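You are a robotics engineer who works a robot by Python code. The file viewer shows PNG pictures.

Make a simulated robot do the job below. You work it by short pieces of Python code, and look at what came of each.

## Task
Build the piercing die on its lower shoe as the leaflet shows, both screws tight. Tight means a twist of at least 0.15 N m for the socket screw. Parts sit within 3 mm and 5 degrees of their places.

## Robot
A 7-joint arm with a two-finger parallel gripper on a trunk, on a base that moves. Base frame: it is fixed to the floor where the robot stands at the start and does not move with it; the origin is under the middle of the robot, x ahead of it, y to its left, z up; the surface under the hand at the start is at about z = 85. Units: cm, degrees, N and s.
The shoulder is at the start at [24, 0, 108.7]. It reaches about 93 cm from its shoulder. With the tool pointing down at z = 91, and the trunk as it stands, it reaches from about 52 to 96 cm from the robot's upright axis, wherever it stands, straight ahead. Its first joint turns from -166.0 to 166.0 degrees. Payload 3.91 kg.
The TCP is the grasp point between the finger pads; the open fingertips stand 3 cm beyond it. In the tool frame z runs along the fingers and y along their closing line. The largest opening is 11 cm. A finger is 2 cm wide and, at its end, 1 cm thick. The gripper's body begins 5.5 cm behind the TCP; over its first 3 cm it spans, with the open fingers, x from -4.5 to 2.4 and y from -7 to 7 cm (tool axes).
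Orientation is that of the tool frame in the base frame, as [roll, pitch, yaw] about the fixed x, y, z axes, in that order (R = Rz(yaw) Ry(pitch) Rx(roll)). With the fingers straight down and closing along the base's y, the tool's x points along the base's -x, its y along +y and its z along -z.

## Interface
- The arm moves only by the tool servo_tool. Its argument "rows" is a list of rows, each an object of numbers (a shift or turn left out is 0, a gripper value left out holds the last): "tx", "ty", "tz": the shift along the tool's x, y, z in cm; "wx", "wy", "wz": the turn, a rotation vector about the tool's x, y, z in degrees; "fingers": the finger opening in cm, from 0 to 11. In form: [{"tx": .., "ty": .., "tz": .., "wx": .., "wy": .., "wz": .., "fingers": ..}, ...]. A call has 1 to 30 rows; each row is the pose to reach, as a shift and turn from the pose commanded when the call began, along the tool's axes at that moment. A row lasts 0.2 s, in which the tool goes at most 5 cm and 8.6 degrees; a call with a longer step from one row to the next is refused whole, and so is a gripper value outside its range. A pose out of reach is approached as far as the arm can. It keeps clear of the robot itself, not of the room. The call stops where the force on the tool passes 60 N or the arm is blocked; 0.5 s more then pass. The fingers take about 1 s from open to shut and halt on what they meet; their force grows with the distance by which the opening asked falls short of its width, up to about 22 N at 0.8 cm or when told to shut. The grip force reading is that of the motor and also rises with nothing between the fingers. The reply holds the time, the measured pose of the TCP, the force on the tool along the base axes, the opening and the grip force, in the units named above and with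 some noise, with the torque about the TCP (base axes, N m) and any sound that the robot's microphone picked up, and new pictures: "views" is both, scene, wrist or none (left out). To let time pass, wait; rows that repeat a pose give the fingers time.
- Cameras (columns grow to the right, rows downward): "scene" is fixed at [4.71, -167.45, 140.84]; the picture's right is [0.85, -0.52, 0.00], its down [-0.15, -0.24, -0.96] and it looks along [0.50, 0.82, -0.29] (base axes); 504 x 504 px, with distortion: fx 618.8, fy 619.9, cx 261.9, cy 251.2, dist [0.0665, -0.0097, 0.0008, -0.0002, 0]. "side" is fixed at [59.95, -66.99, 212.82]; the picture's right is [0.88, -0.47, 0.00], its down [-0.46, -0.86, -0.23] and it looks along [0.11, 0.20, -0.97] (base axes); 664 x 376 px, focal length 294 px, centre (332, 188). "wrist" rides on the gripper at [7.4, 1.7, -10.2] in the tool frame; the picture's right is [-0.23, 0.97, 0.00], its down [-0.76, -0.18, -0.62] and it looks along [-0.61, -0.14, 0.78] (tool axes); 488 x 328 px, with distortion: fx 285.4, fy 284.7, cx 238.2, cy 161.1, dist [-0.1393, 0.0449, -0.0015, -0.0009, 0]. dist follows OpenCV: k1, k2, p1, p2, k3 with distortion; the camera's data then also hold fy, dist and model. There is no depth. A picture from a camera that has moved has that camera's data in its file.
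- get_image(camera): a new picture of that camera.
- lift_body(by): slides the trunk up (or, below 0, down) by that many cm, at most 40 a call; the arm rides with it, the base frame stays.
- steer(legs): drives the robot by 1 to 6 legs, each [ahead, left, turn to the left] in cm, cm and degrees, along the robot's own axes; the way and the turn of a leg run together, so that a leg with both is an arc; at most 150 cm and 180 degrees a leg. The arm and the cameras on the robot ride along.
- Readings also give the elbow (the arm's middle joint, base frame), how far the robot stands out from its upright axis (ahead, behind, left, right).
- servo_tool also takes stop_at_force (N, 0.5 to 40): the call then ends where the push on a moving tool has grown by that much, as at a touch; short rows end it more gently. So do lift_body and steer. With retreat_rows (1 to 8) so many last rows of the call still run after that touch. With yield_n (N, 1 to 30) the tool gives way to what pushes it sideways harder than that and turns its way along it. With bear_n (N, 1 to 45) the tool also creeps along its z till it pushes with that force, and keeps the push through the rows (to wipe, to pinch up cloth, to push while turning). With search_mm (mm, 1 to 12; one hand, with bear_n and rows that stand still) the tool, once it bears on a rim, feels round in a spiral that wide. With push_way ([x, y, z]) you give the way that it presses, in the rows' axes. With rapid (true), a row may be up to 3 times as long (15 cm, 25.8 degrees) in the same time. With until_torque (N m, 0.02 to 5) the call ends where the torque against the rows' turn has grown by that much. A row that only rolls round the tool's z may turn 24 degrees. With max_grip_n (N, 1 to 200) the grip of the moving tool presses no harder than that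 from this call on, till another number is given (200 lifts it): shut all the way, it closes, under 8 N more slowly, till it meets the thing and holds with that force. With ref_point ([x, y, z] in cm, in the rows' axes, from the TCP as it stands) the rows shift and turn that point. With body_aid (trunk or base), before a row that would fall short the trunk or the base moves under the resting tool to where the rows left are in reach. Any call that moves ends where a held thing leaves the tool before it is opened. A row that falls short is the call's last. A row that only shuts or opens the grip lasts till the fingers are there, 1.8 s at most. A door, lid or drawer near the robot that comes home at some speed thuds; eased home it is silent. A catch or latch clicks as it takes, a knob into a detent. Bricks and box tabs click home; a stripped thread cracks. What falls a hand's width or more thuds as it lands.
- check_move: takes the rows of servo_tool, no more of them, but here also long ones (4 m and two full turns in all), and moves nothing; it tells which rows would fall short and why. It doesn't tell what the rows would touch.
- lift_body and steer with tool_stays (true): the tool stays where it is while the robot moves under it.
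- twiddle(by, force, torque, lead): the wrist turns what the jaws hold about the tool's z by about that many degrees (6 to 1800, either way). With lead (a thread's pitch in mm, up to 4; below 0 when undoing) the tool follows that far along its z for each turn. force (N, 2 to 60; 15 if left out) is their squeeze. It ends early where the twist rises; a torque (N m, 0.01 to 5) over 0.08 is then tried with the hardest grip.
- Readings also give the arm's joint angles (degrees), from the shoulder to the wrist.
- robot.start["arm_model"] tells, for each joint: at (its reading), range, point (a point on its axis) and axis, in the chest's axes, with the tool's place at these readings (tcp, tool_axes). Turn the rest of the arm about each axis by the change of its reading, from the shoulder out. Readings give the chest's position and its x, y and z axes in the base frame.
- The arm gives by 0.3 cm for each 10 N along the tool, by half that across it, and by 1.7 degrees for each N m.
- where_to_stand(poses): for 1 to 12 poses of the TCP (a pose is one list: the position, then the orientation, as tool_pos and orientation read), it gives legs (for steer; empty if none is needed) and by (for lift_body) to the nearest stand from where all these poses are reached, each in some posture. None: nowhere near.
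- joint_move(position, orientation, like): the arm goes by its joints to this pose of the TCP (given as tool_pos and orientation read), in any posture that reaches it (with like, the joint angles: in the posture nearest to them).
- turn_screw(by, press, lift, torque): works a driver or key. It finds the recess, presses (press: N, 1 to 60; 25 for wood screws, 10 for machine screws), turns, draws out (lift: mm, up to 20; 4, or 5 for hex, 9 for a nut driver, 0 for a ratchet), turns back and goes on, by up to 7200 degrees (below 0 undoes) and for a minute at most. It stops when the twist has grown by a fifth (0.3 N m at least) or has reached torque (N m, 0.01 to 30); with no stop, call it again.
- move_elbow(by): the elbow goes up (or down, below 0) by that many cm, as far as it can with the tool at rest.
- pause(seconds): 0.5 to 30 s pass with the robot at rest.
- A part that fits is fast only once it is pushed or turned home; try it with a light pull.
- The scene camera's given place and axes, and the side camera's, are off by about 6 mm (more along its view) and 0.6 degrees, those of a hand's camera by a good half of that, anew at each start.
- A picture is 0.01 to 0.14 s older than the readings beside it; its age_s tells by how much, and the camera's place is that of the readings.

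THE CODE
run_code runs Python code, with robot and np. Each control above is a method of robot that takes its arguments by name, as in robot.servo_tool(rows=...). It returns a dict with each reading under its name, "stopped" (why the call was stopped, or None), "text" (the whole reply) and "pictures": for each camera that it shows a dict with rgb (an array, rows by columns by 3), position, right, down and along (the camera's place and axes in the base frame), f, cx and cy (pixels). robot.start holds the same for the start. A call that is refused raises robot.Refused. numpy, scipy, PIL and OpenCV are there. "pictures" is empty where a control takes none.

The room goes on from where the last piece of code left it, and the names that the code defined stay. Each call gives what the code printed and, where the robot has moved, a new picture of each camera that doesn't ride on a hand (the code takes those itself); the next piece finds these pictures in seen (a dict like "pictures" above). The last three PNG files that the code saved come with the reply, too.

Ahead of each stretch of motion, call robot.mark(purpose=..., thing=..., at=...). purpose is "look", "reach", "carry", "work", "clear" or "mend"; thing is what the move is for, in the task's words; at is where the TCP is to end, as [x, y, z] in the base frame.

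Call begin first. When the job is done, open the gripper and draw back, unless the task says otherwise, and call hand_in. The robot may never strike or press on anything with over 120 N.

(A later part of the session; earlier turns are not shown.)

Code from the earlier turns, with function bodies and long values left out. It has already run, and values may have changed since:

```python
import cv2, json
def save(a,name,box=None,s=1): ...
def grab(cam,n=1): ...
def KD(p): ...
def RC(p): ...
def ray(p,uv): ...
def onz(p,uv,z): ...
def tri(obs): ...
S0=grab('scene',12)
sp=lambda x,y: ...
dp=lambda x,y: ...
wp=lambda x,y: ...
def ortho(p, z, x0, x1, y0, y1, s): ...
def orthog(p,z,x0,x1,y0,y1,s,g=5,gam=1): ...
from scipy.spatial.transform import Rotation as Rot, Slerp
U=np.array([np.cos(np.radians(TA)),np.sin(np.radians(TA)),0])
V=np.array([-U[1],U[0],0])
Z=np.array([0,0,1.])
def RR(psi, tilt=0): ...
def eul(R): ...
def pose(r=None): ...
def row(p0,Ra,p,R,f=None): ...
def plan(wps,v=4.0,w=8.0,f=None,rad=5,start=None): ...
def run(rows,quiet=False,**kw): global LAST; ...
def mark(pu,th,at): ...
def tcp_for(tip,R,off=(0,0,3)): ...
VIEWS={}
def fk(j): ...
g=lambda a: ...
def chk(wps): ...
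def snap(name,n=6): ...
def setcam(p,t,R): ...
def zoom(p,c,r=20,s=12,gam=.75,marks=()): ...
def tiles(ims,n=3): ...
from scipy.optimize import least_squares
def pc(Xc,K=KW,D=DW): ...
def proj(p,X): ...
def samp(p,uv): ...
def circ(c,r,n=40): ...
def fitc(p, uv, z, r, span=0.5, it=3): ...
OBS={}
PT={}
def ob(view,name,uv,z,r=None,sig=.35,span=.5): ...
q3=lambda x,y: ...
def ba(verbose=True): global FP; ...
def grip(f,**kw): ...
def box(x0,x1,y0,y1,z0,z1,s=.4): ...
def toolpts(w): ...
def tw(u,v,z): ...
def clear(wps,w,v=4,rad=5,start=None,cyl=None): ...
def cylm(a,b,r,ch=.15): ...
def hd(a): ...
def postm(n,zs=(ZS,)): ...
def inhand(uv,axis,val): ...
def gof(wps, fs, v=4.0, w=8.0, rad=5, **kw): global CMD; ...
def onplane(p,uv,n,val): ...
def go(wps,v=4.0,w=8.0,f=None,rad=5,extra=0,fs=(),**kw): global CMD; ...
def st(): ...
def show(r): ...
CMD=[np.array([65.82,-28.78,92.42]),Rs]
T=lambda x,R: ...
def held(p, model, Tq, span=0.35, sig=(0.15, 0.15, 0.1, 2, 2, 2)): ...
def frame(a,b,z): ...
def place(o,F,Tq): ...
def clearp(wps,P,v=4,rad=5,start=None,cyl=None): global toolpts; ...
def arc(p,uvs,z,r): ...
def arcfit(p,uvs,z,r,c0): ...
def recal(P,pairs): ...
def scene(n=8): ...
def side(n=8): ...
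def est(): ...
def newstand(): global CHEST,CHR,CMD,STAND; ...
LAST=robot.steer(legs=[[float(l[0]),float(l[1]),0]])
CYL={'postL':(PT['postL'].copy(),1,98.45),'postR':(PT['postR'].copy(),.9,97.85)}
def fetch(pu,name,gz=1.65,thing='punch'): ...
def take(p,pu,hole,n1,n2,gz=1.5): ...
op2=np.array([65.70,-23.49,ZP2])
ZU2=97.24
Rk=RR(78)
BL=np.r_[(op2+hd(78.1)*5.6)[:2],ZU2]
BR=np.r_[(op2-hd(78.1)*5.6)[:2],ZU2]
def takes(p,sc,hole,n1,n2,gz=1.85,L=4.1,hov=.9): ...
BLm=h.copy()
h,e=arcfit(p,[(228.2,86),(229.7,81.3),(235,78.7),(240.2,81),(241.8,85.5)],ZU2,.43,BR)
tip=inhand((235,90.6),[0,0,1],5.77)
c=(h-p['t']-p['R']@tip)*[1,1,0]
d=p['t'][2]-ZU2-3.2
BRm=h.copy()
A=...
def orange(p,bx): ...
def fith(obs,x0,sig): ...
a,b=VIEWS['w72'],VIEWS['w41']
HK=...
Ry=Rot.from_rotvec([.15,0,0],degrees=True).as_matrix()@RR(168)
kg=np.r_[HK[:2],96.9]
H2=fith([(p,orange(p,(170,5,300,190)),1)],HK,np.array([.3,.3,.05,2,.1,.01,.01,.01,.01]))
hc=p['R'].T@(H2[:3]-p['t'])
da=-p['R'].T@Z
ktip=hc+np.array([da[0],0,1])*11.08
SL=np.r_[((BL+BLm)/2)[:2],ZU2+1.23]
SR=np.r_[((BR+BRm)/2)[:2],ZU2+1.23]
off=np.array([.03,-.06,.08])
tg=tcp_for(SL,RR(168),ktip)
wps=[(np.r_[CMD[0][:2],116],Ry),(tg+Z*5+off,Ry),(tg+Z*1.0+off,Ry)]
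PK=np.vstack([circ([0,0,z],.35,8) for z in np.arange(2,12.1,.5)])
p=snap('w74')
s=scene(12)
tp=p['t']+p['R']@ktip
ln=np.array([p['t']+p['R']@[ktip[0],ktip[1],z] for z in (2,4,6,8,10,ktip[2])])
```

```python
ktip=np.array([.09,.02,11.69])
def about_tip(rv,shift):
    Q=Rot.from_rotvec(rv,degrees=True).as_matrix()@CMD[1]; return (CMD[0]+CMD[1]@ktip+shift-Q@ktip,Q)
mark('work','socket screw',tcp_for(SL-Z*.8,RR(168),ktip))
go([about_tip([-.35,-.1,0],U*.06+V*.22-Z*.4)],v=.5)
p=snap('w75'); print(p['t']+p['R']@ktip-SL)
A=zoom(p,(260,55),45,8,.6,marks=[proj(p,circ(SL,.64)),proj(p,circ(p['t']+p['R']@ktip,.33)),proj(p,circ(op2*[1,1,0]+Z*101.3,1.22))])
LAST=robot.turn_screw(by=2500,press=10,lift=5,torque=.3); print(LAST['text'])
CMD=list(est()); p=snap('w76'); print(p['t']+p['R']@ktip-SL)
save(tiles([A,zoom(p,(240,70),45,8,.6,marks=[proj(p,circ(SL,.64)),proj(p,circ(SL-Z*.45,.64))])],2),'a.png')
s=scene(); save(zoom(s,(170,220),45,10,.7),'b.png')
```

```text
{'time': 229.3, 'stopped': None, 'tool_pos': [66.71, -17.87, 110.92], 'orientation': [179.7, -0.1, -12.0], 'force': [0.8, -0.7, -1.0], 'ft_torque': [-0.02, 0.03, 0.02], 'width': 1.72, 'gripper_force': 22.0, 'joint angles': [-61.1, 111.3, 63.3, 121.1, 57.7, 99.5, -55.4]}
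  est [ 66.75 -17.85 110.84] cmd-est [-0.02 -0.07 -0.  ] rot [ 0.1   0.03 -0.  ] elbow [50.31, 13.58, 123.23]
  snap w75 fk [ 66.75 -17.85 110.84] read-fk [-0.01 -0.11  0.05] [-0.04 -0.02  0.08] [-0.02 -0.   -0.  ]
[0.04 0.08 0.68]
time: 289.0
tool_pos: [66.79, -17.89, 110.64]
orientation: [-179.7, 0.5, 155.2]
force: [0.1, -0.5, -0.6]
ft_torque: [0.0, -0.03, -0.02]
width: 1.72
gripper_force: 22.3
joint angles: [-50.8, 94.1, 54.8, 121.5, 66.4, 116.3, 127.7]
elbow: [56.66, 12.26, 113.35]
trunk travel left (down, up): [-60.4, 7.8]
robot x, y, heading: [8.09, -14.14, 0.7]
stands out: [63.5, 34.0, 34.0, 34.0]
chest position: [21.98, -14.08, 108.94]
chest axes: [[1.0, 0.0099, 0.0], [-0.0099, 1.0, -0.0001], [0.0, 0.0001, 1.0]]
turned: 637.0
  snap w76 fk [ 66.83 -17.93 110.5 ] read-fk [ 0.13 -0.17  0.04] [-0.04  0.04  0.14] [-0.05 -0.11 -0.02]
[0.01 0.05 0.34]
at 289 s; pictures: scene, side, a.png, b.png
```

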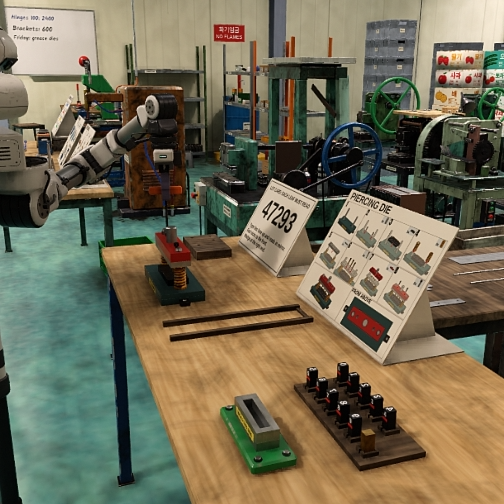

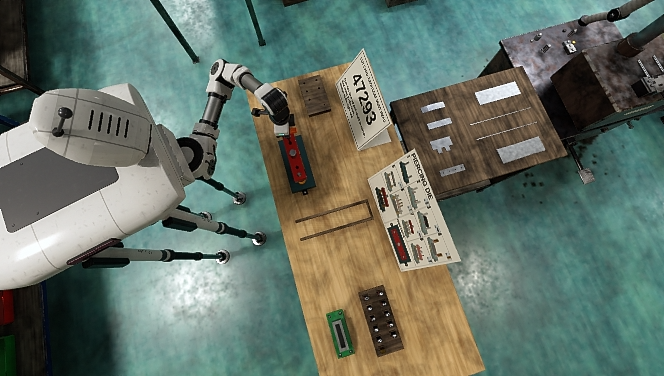

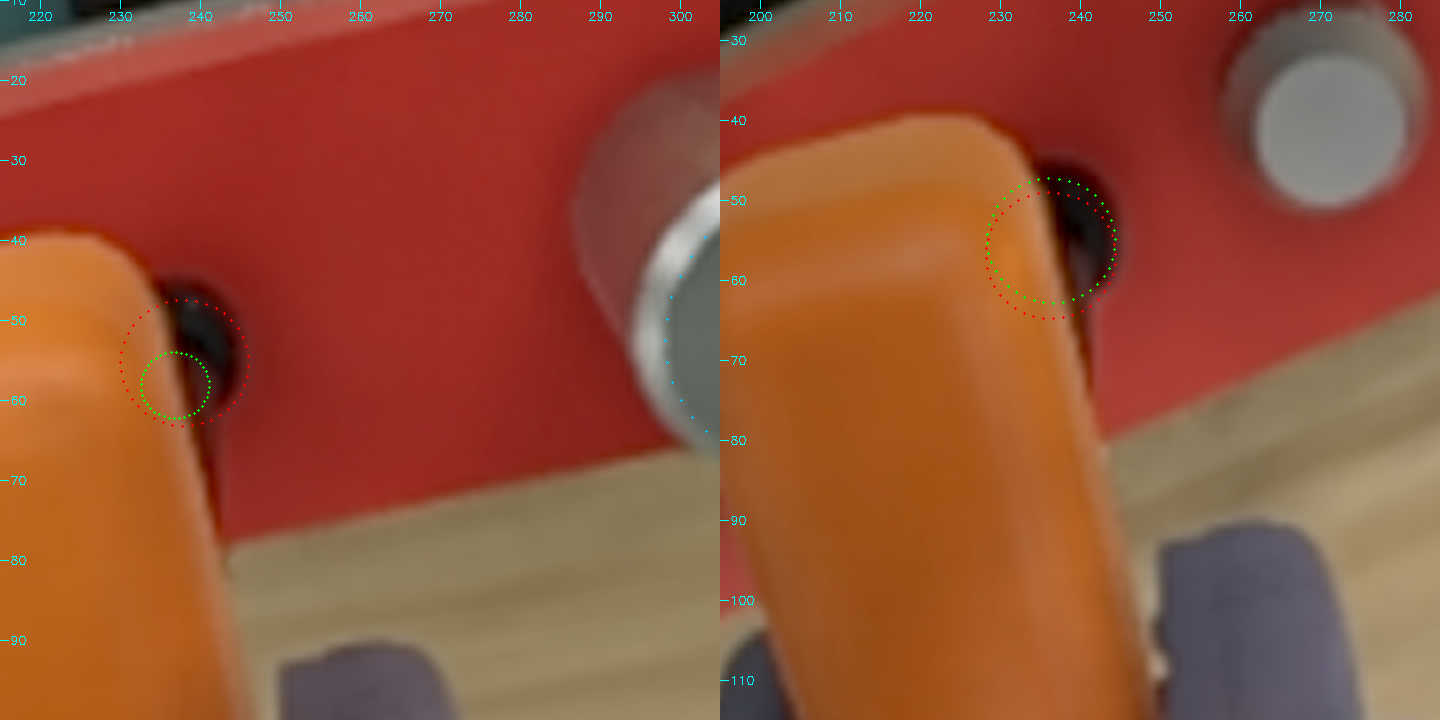

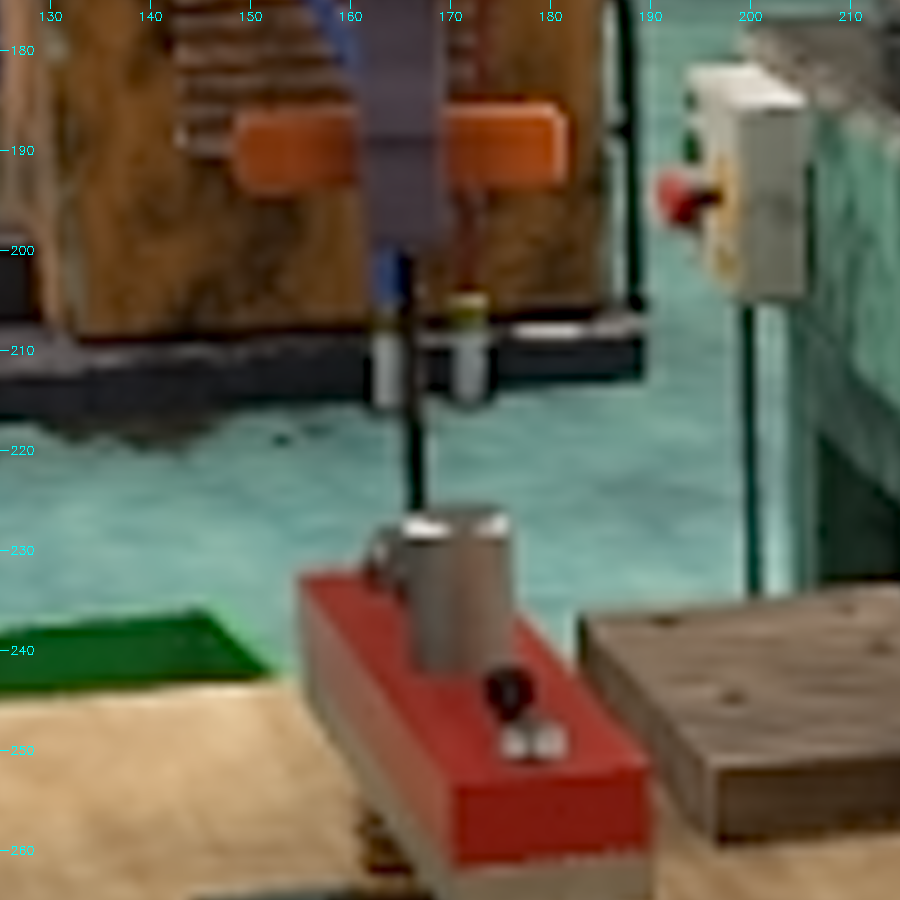

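```python
def upright(S,h):
    t,R=est(); z=R[:,2]; rv=np.cross(z,-Z); Q=Rot.from_rotvec(rv).as_matrix()@R
    return (tcp_for(S+Z*h,Q,ktip),Q)
SL2=SL+[0,.06,0]
go([upright(SL2,.3)],v=.5)
LAST=robot.turn_screw(by=2500,press=10,lift=5,torque=.3); print(LAST['text'])
CMD=list(est()); p=snap('w77'); print(p['t']+p['R']@ktip-SL)
save(zoom(p,(245,60),45,10,.6,marks=[proj(p,circ(SL,.64)),proj(p,circ(SL-Z*1.23,.64))]),'a.png')
```

```text
{'time': 289.7, 'stopped': None, 'tool_pos': [66.94, -17.95, 110.5], 'orientation': [-179.6, 0.1, 155.2], 'force': [0.7, 0.4, -0.7], 'ft_torque': [0.01, -0.02, -0.03], 'width': 1.72, 'gripper_force': 21.8, 'joint angles': [-52.3, 96.7, 56.6, 121.2, 65.0, 113.7, 129.1]}
  est [ 66.89 -17.99 110.41] cmd-est [-0.   -0.04  0.05] rot [ 0.38 -0.09  0.06] elbow [55.61, 12.35, 114.99]
time: 353.4
tool_pos: [66.84, -18.03, 109.92]
orientation: [180.0, 1.0, 148.7]
force: [-0.2, -1.3, -0.5]
ft_torque: [0.01, 0.02, 0.0]
width: 1.72
gripper_force: 22.2
joint angles: [-50.9, 93.4, 55.0, 122.3, 67.2, 116.3, 134.1]
elbow: [56.75, 12.22, 112.95]
trunk travel left (down, up): [-60.3, 7.9]
robot x, y, heading: [8.09, -14.14, 0.7]
stands out: [63.7, 34.0, 34.0, 34.0]
chest position: [22.08, -14.12, 108.81]
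chest axes: [[1.0, 0.0099, 0.0], [-0.0099, 1.0, 0.0], [0.0, 0.0, 1.0]]
turned: 461.0
  snap w77 fk [ 66.81 -17.97 109.92] read-fk [ 0.06 -0.16  0.01] [ 0.03 -0.06  0.  ] [-0.01  0.08  0.05]
[ 0.09  0.04 -0.24]
at 353 s; pictures: scene, side, a.png
```

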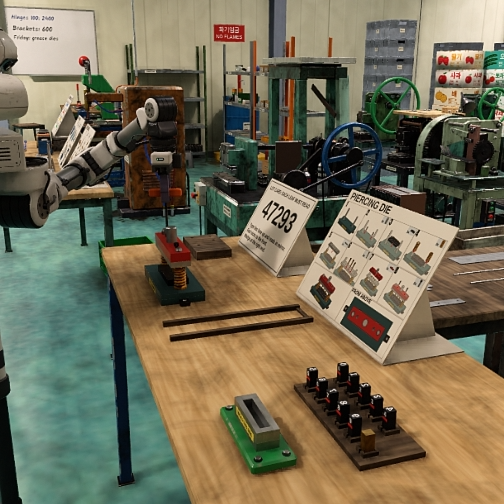

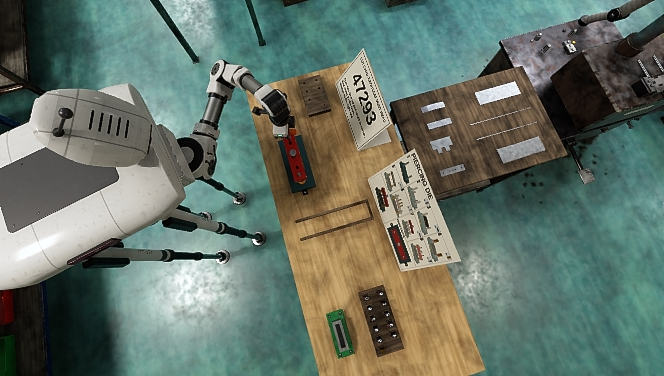

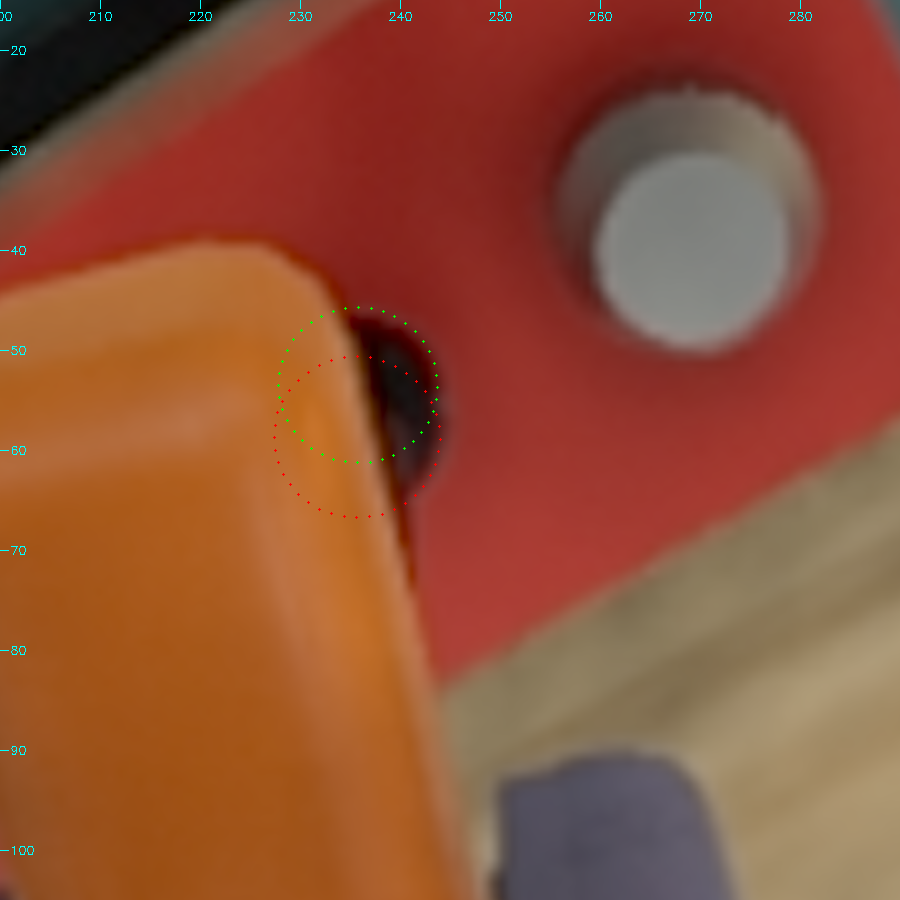

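```python
import time; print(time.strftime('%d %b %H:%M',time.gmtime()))
go([upright(SL2,.1)],v=.5)
LAST=robot.turn_screw(by=2500,press=10,lift=5,torque=.3); print(LAST['text'])
CMD=list(est()); p=snap('w78'); print(p['t']+p['R']@ktip-SL)
save(zoom(p,(245,60),45,10,.6,marks=[proj(p,circ(SL,.64)),proj(p,circ(SL-Z*1.23,.64))]),'a.png')
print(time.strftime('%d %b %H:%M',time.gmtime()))
```

```text
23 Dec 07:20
{'time': 354.0, 'stopped': None, 'tool_pos': [66.9, -18.05, 110.2], 'orientation': [180.0, -0.2, 148.6], 'force': [0.5, 0.6, -1.4], 'ft_torque': [0.03, 0.01, 0.03], 'width': 1.72, 'gripper_force': 22.0, 'joint angles': [-51.9, 96.6, 56.8, 121.2, 65.3, 114.1, 135.4]}
  est [ 66.9  -18.07 110.21] cmd-est [-0.02  0.03  0.05] rot [-0.12 -0.16  0.08] elbow [56.04, 12.59, 114.66]
time: 373.6
tool_pos: [66.84, -18.09, 109.27]
orientation: [180.0, -0.3, -3.5]
force: [1.0, 0.1, 0.1]
ft_torque: [0.02, -0.02, 0.01]
width: 1.72
gripper_force: 22.3
joint angles: [-56.0, 101.4, 60.6, 122.6, 63.7, 107.4, -69.6]
elbow: [53.54, 13.41, 117.31]
trunk travel left (down, up): [-60.2, 8.0]
robot x, y, heading: [8.09, -14.15, 0.7]
stands out: [68.6, 34.0, 34.0, 34.0]
chest position: [22.05, -14.13, 108.86]
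chest axes: [[1.0, 0.0099, 0.0], [-0.0099, 1.0, 0.0], [0.0, 0.0, 1.0]]
turned: 19.0
stopped: the twist has grown
  snap w78 fk [ 66.79 -18.02 109.28] read-fk [-0.17 -0.17  0.04] [ 0.05 -0.07 -0.01] [-0.12 -0.03  0.05]
[ 0.1  -0.   -0.88]
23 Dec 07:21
at 374 s; pictures: scene, side, a.png
```

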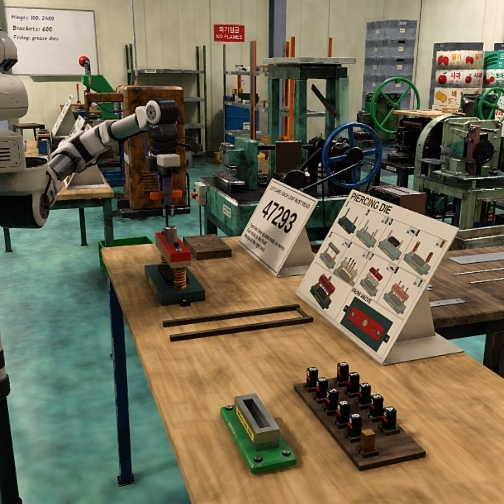

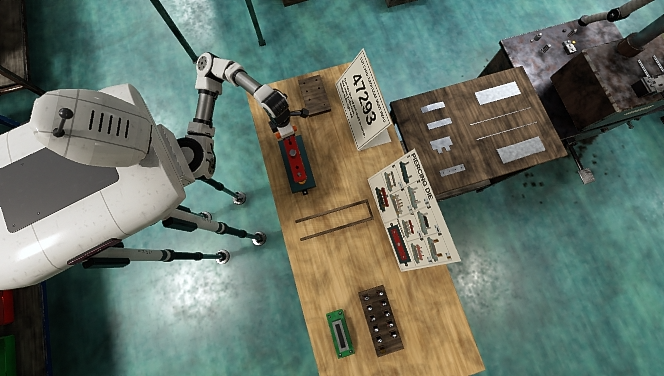

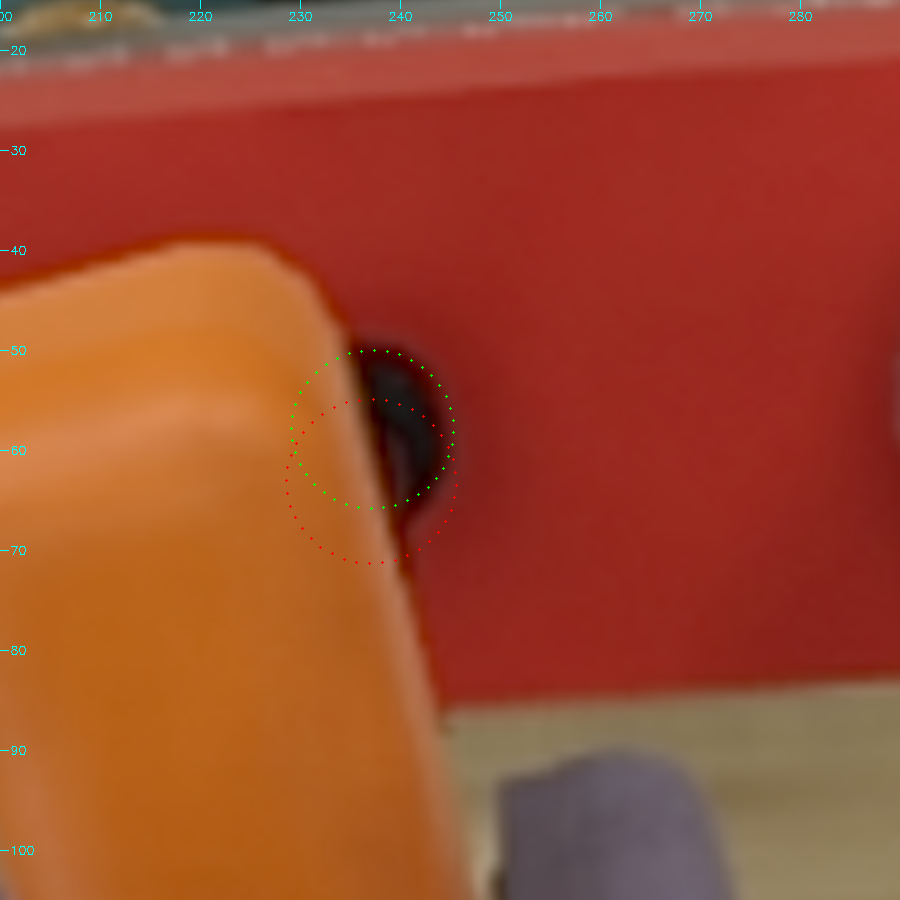

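```python
def snug(T=.25,n=24,step=1.0):
    global CMD
    y0=LAST['orientation'][2]
    r=run([dict(wz=step*(i+1)) for i in range(n)],until_torque=T,ref_point=[float(ktip[0]),float(ktip[1]),0]); CMD=list(est()); print('turned',y0-r['orientation'][2], CMD[0]+CMD[1]@ktip)
snug()
```

```text
{'time': 375.4, 'stopped': 'stopped in row 7: the torque grew by the amount asked; the commanded pose is now the measured one', 'tool_pos': [66.85, -18.09, 109.27], 'orientation': [-180.0, -0.1, -8.2], 'force': [0.1, -0.3, -0.2], 'ft_torque': [-0.01, -0.02, 0.09], 'width': 1.72, 'gripper_force': 21.9, 'joint angles': [-59.1, 107.1, 63.3, 122.5, 60.8, 101.8, -61.7]}
turned 4.699999999999999 [ 66.88 -18.05  97.63]
at 375 s; pictures: scene, side
```

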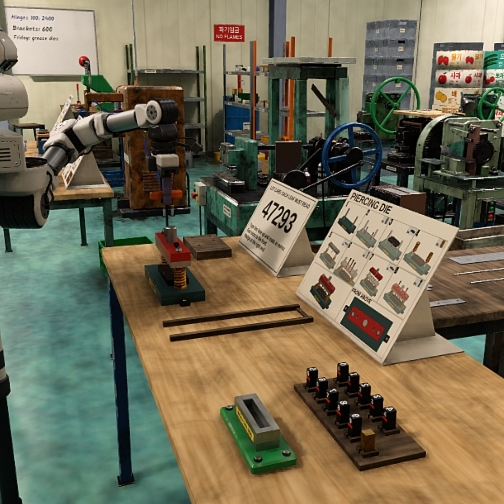

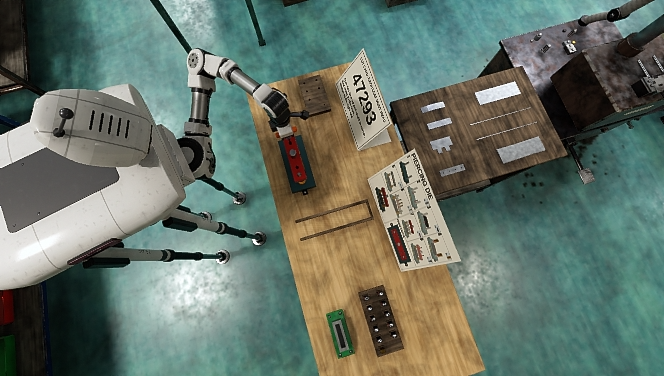

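```python
Ry=RR(172); off=np.array([0,-.04,.06]); tg=tcp_for(SR+[0,.04,0],Ry,ktip)
wps=[(CMD[0]+Z*6.5,Ry),(tg+Z*5.5+off,Ry),(tg+Z*.65+off,Ry)]
assert clearp(wps,PK,2,2.5)>.8
mark('carry','hex key',tg+Z*.65); go(wps,v=2,rad=2.5)
p=snap('w79'); s=scene(12); print(p['t']+p['R']@ktip-SR)
ln=np.array([p['t']+p['R']@[ktip[0],ktip[1],z] for z in (2,4,6,8,10,ktip[2])])
save(zoom(p,(195,65),100,6,.6,marks=[proj(p,circ(SR,.64)),proj(p,circ(ln[-1],.33)),proj(p,circ(PT['postR'],.62)),proj(p,circ(SL-Z*.43,.6))]),'a.png')
save(zoom(s,proj(s,ln[4])[0],20,20,.7,marks=[proj(s,circ(SR,.6)),proj(s,ln)]),'b.png')
print(fitc(p,proj(p,PT['postR'])[0],PT['postR'][2],.62,.2),PT['postR'])
```

```text
clear {('part', 'postL'): 1.56, ('part', 'postR'): 1.96, ('part', 'shank'): 2.36}
{'time': 376.6, 'stopped': 'stopped in row 5: the held thing left the tool; the commanded pose is now the measured one', 'tool_pos': [66.38, -19.72, 115.81], 'orientation': [-180.0, -0.2, -8.4], 'force': [-0.1, 0.1, -0.2], 'ft_torque': [-0.04, 0.0, -0.01], 'width': 0.0, 'gripper_force': 17.3, 'joint angles': [-56.1, 113.2, 58.0, 115.4, 54.3, 105.7, -62.2]}
  est [ 66.39 -19.74 115.84] cmd-est [0. 0. 0.] rot [0. 0. 0.] elbow [52.34, 11.55, 124.49]
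  snap w79 fk [ 66.39 -19.74 115.84] read-fk [-0.01 -0.13 -0.11] [-0.01  0.02 -0.03] [ 0.04  0.01 -0.01]
[1.99 9.21 5.68]
(array([365.08,  20.07]), array([ 63.83, -31.79,  97.76]), np.float64(0.6134988430030801), np.float64(0.005459261535793292)) [ 63.99 -31.84  97.76]
at 377 s; pictures: scene, side, a.png, b.png
```

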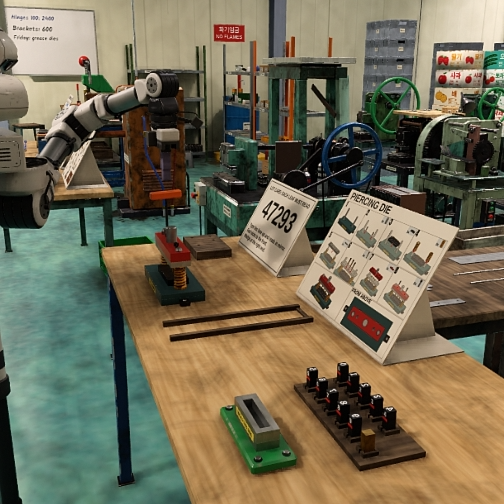

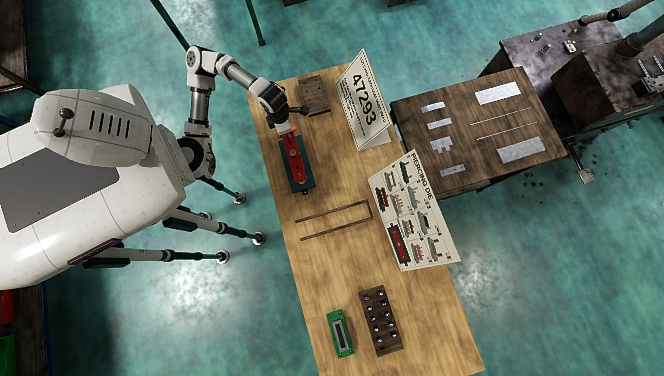

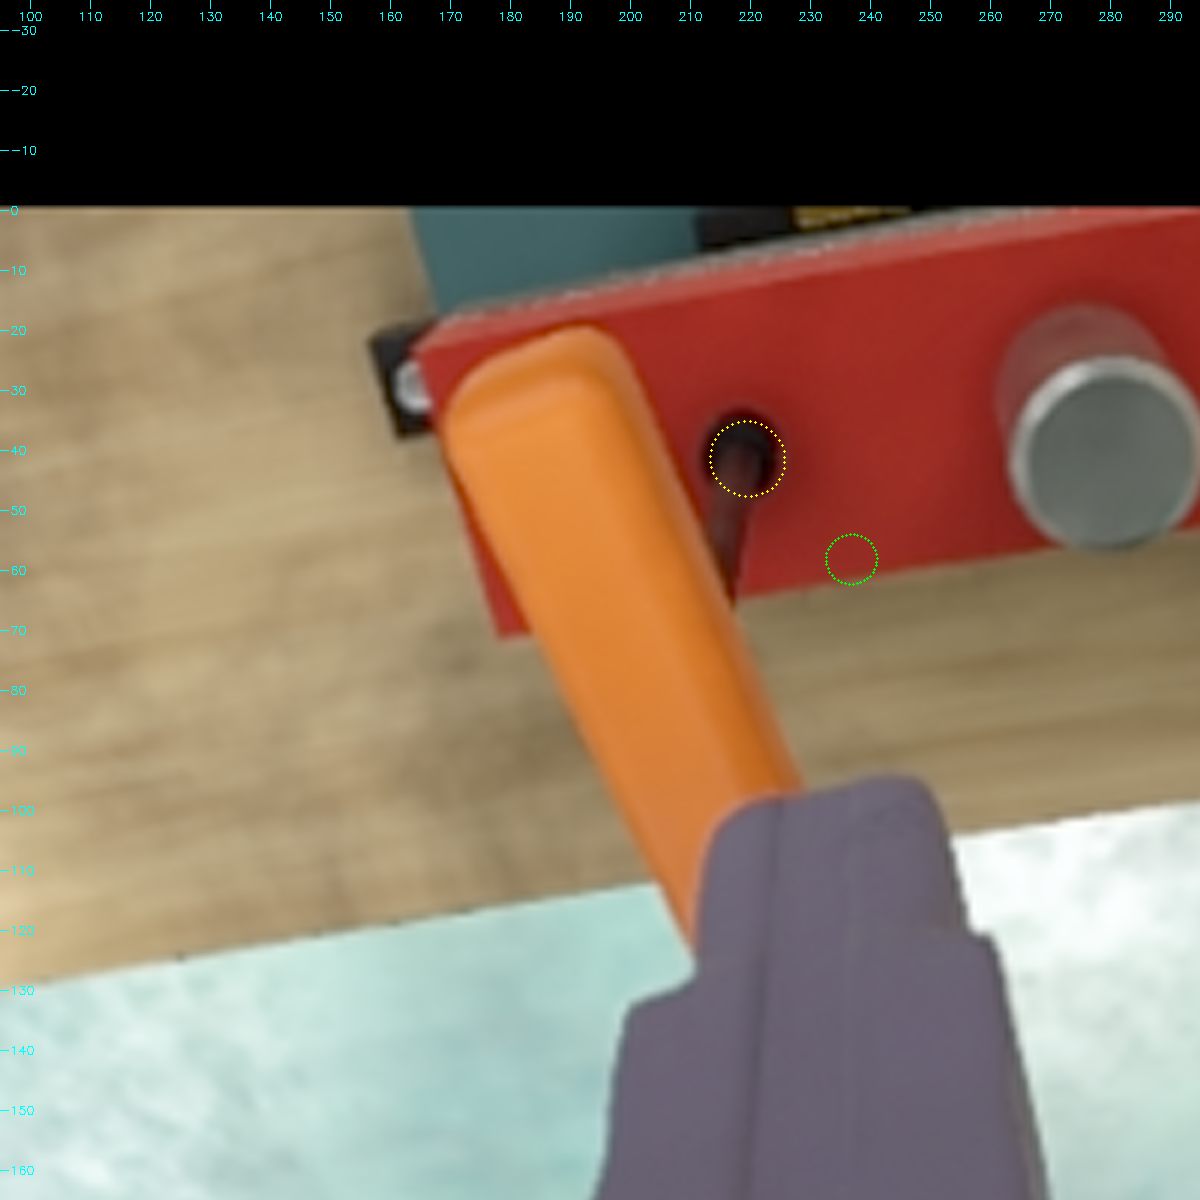

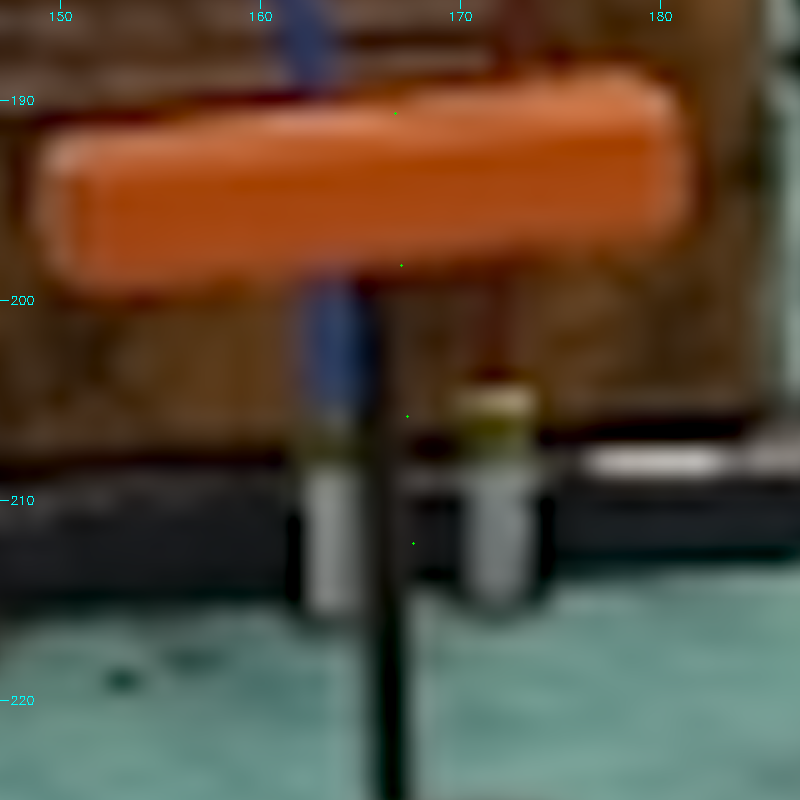

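```python
p=snap('w80',10); s=scene(12)
save(zoom(s,(175,255),42,12,.6),'a.png')
save(255*(p['rgb']/255)**.7,'b.png',(100,0,420,150),4.5)
c=orange(p,(160,5,260,97)); print(len(c))
def orange2(p,bx):
    x0,y0,x1,y1=bx; s=4; I=cv2.resize(p['rgb'][y0:y1,x0:x1].astype(np.float32),None,fx=s,fy=s,interpolation=cv2.INTER_CUBIC)
    g=I[...,1]/np.maximum(I[...,0],1); m=(((I[...,0]-I[...,1])>62)&(g>.26)&(I[...,0]>135)).astype(np.uint8); m=cv2.morphologyEx(m,cv2.MORPH_OPEN,np.ones((13,13)))
    c=max(cv2.findContours(m,cv2.RETR_EXTERNAL,cv2.CHAIN_APPROX_NONE)[0],key=len)[:,0].astype(float)
    c=c[(c[:,0]>2)&(c[:,1]>2)&(c[:,0]<m.shape[1]-3)&(c[:,1]<m.shape[0]-3)]; c=c[::max(1,len(c)//70)]
    return (c+.5)/s-.5+[x0,y0]
c=orange2(p,(160,5,260,94))
H3=fith([(p,c,1),(s,orange(s,(143,183,187,203)),.1)],np.r_[66.8,-18.05,108.7,-3,0,HK[5:]],np.array([1,1,.15,10,1,.01,.01,.01,.01]))
save(zoom(p,(205,60),50,9,.8,marks=[c]),'c.png')
```

```text
snap w80 fk [ 66.39 -19.74 115.84] read-fk [-0.01 -0.13 -0.11] [-0.01  0.02 -0.03] [ 0.04  0.01 -0.01]
71
[ 66.75 -17.83 108.58  -3.49  -1.03   4.27   0.89   0.88   0.52] 0.008216719983305965
at 377 s; pictures: a.png, b.png, c.png
```

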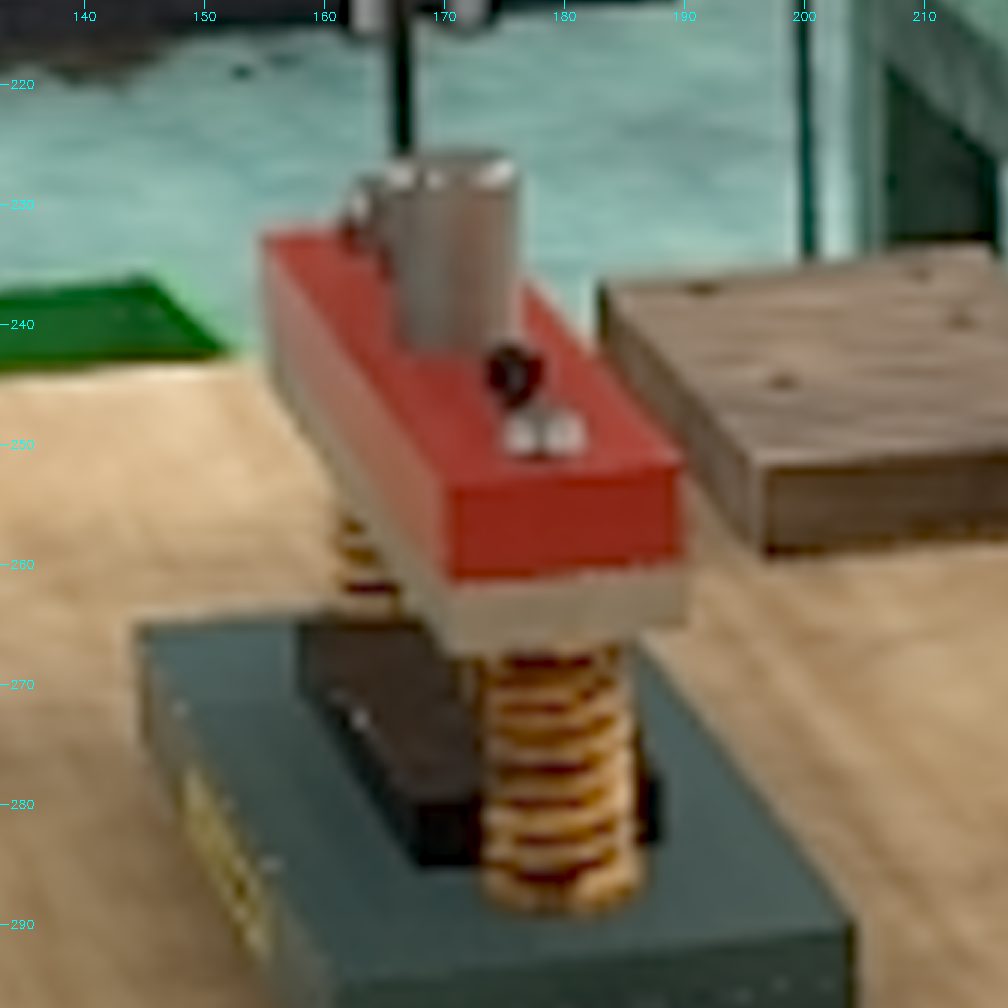

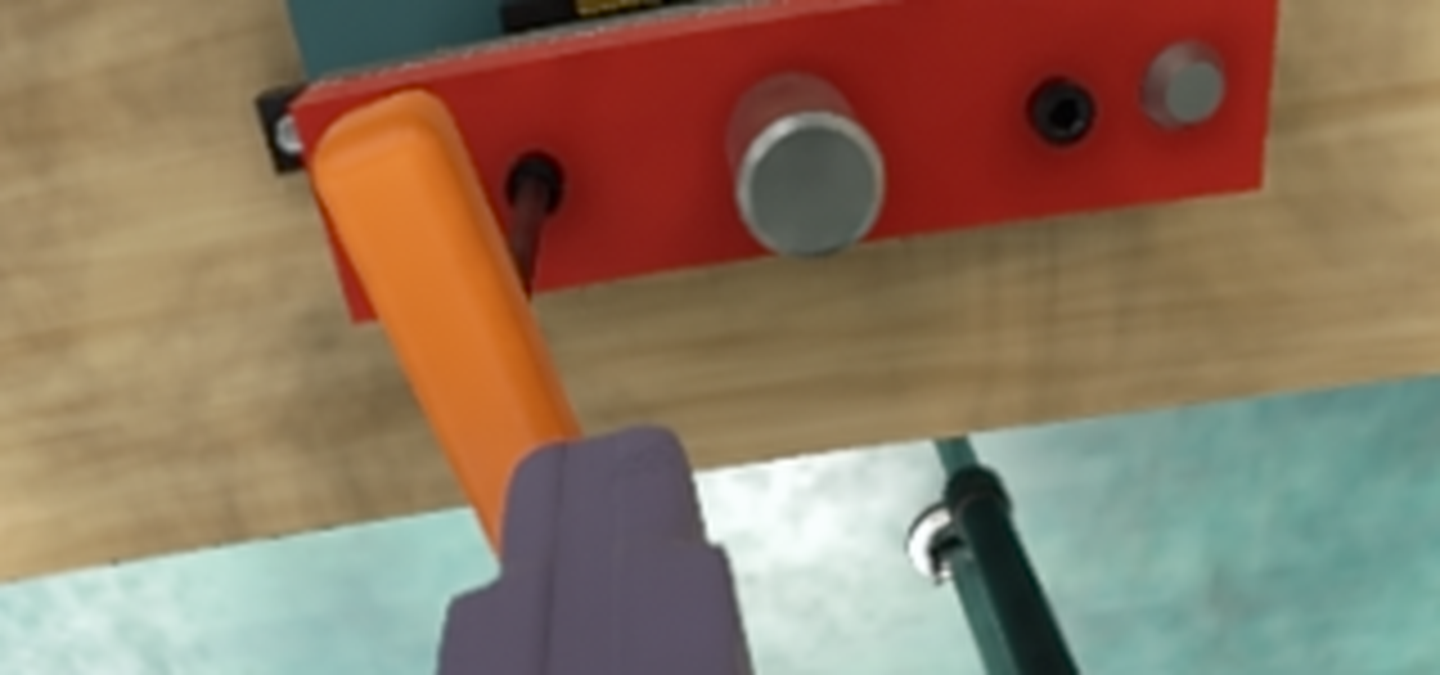

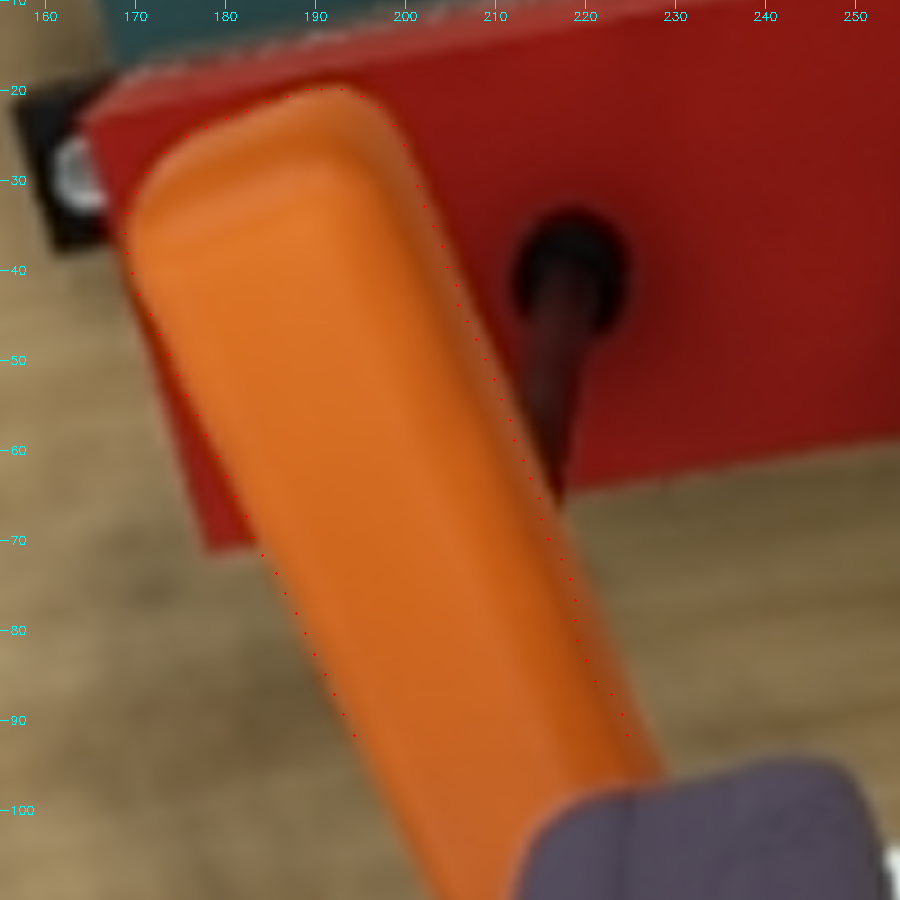

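```python
Ry=RR(176.3); off=np.array([0,-.03,.0]); kg=np.array([66.77,-17.9,109.2])
mark('mend','hex key',kg)
go([(kg+Z*5.5+off,Ry),(kg+off,Ry)],v=1.1,rad=1,f=4.5)
p=snap('w81')
c=orange2(p,(170,20,270,110)); H4=fith([(p,c,1)],H3,np.array([1,1,.03,10,.1,.01,.01,.01,.01])); print(p['R'].T@(H4[:3]-p['t']))
save(zoom(p,(235,100),80,6,.8,marks=[c]),'c.png')
```

```text
{'time': 378.9, 'stopped': None, 'tool_pos': [66.59, -17.97, 109.09], 'orientation': [-180.0, -0.1, -3.8], 'force': [0.4, 0.2, -0.3], 'ft_torque': [-0.02, -0.07, -0.03], 'width': 4.46, 'gripper_force': 0.1, 'joint angles': [-60.0, 108.5, 64.2, 122.6, 60.2, 100.1, -65.3]}
  est [ 66.71 -17.94 109.15] cmd-est [0.06 0.01 0.05] rot [0.05 0.08 0.05] elbow [51.55, 13.64, 121.77]
  snap w81 fk [ 66.71 -17.94 109.15] read-fk [ 0.11 -0.26  0.05] [-0.12 -0.03 -0.06] [ 0.03 -0.05 -0.15]
[ 66.89 -17.48 108.58 -10.26  -1.04   4.27   0.81   0.88   0.51] 0.03915646962655406
[ 0.15 -0.48  0.57]
at 379 s; pictures: scene, side, c.png
```

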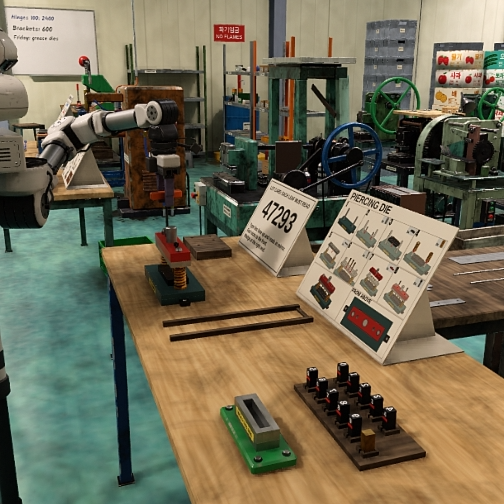

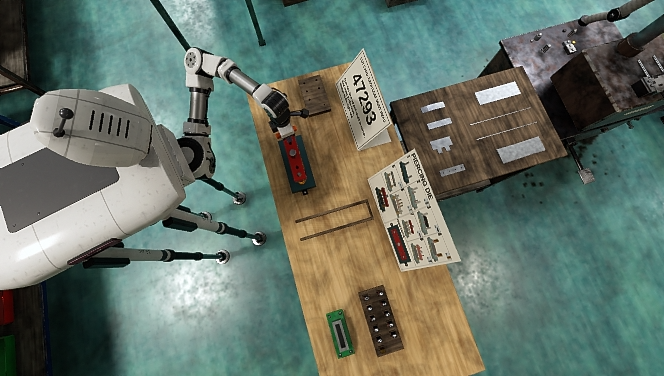

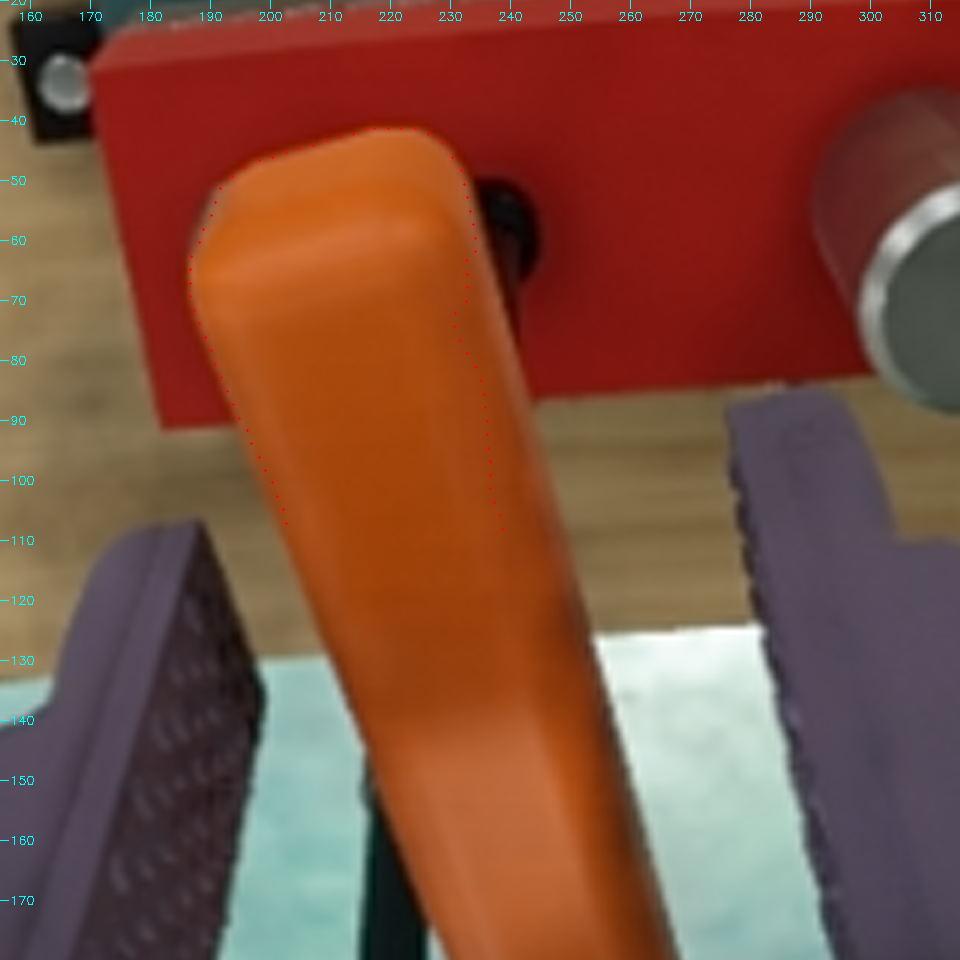

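```python
grip(0)
go([(CMD[0]+Z*1.2,Ry)],v=.2,stop_at_force=8)
p=snap('w82')
save(tiles([zoom(q,(230,75),45,8,.7) for q in(VIEWS['w75'],p)],2),'c.png')
```

```text
{'time': 379.9, 'stopped': None, 'tool_pos': [66.59, -17.97, 109.11], 'orientation': [-180.0, -0.1, -3.8], 'force': [0.1, -0.4, 0.0], 'ft_torque': [-0.02, 0.0, -0.02], 'width': 1.75, 'gripper_force': 22.6, 'joint angles': [-60.0, 108.5, 64.2, 122.6, 60.2, 100.1, -65.3]}
   ['mean force: [0.09, -0.07, 0.19]']
  est [ 66.71 -17.94 109.16] cmd-est [0.06 0.01 0.04] rot [0.05 0.08 0.05] elbow [51.55, 13.64, 121.77]
{'time': 381.7, 'stopped': None, 'tool_pos': [66.74, -18.03, 110.39], 'orientation': [-180.0, -0.1, -3.8], 'force': [-0.2, -0.4, 0.1], 'ft_torque': [0.02, 0.0, 0.0], 'width': 1.75, 'gripper_force': 22.0, 'joint angles': [-59.8, 109.4, 63.0, 121.5, 59.0, 101.1, -65.0]}
  est [ 66.73 -18.   110.38] cmd-est [0.04 0.07 0.02] rot [-0.05  0.08  0.16] elbow [51.28, 13.75, 122.13]
  snap w82 fk [ 66.73 -18.   110.38] read-fk [ 0.06 -0.21 -0.08] [ 0.01 -0.03  0.01] [-0.03  0.04  0.02]
at 382 s; pictures: scene, side, c.png
```

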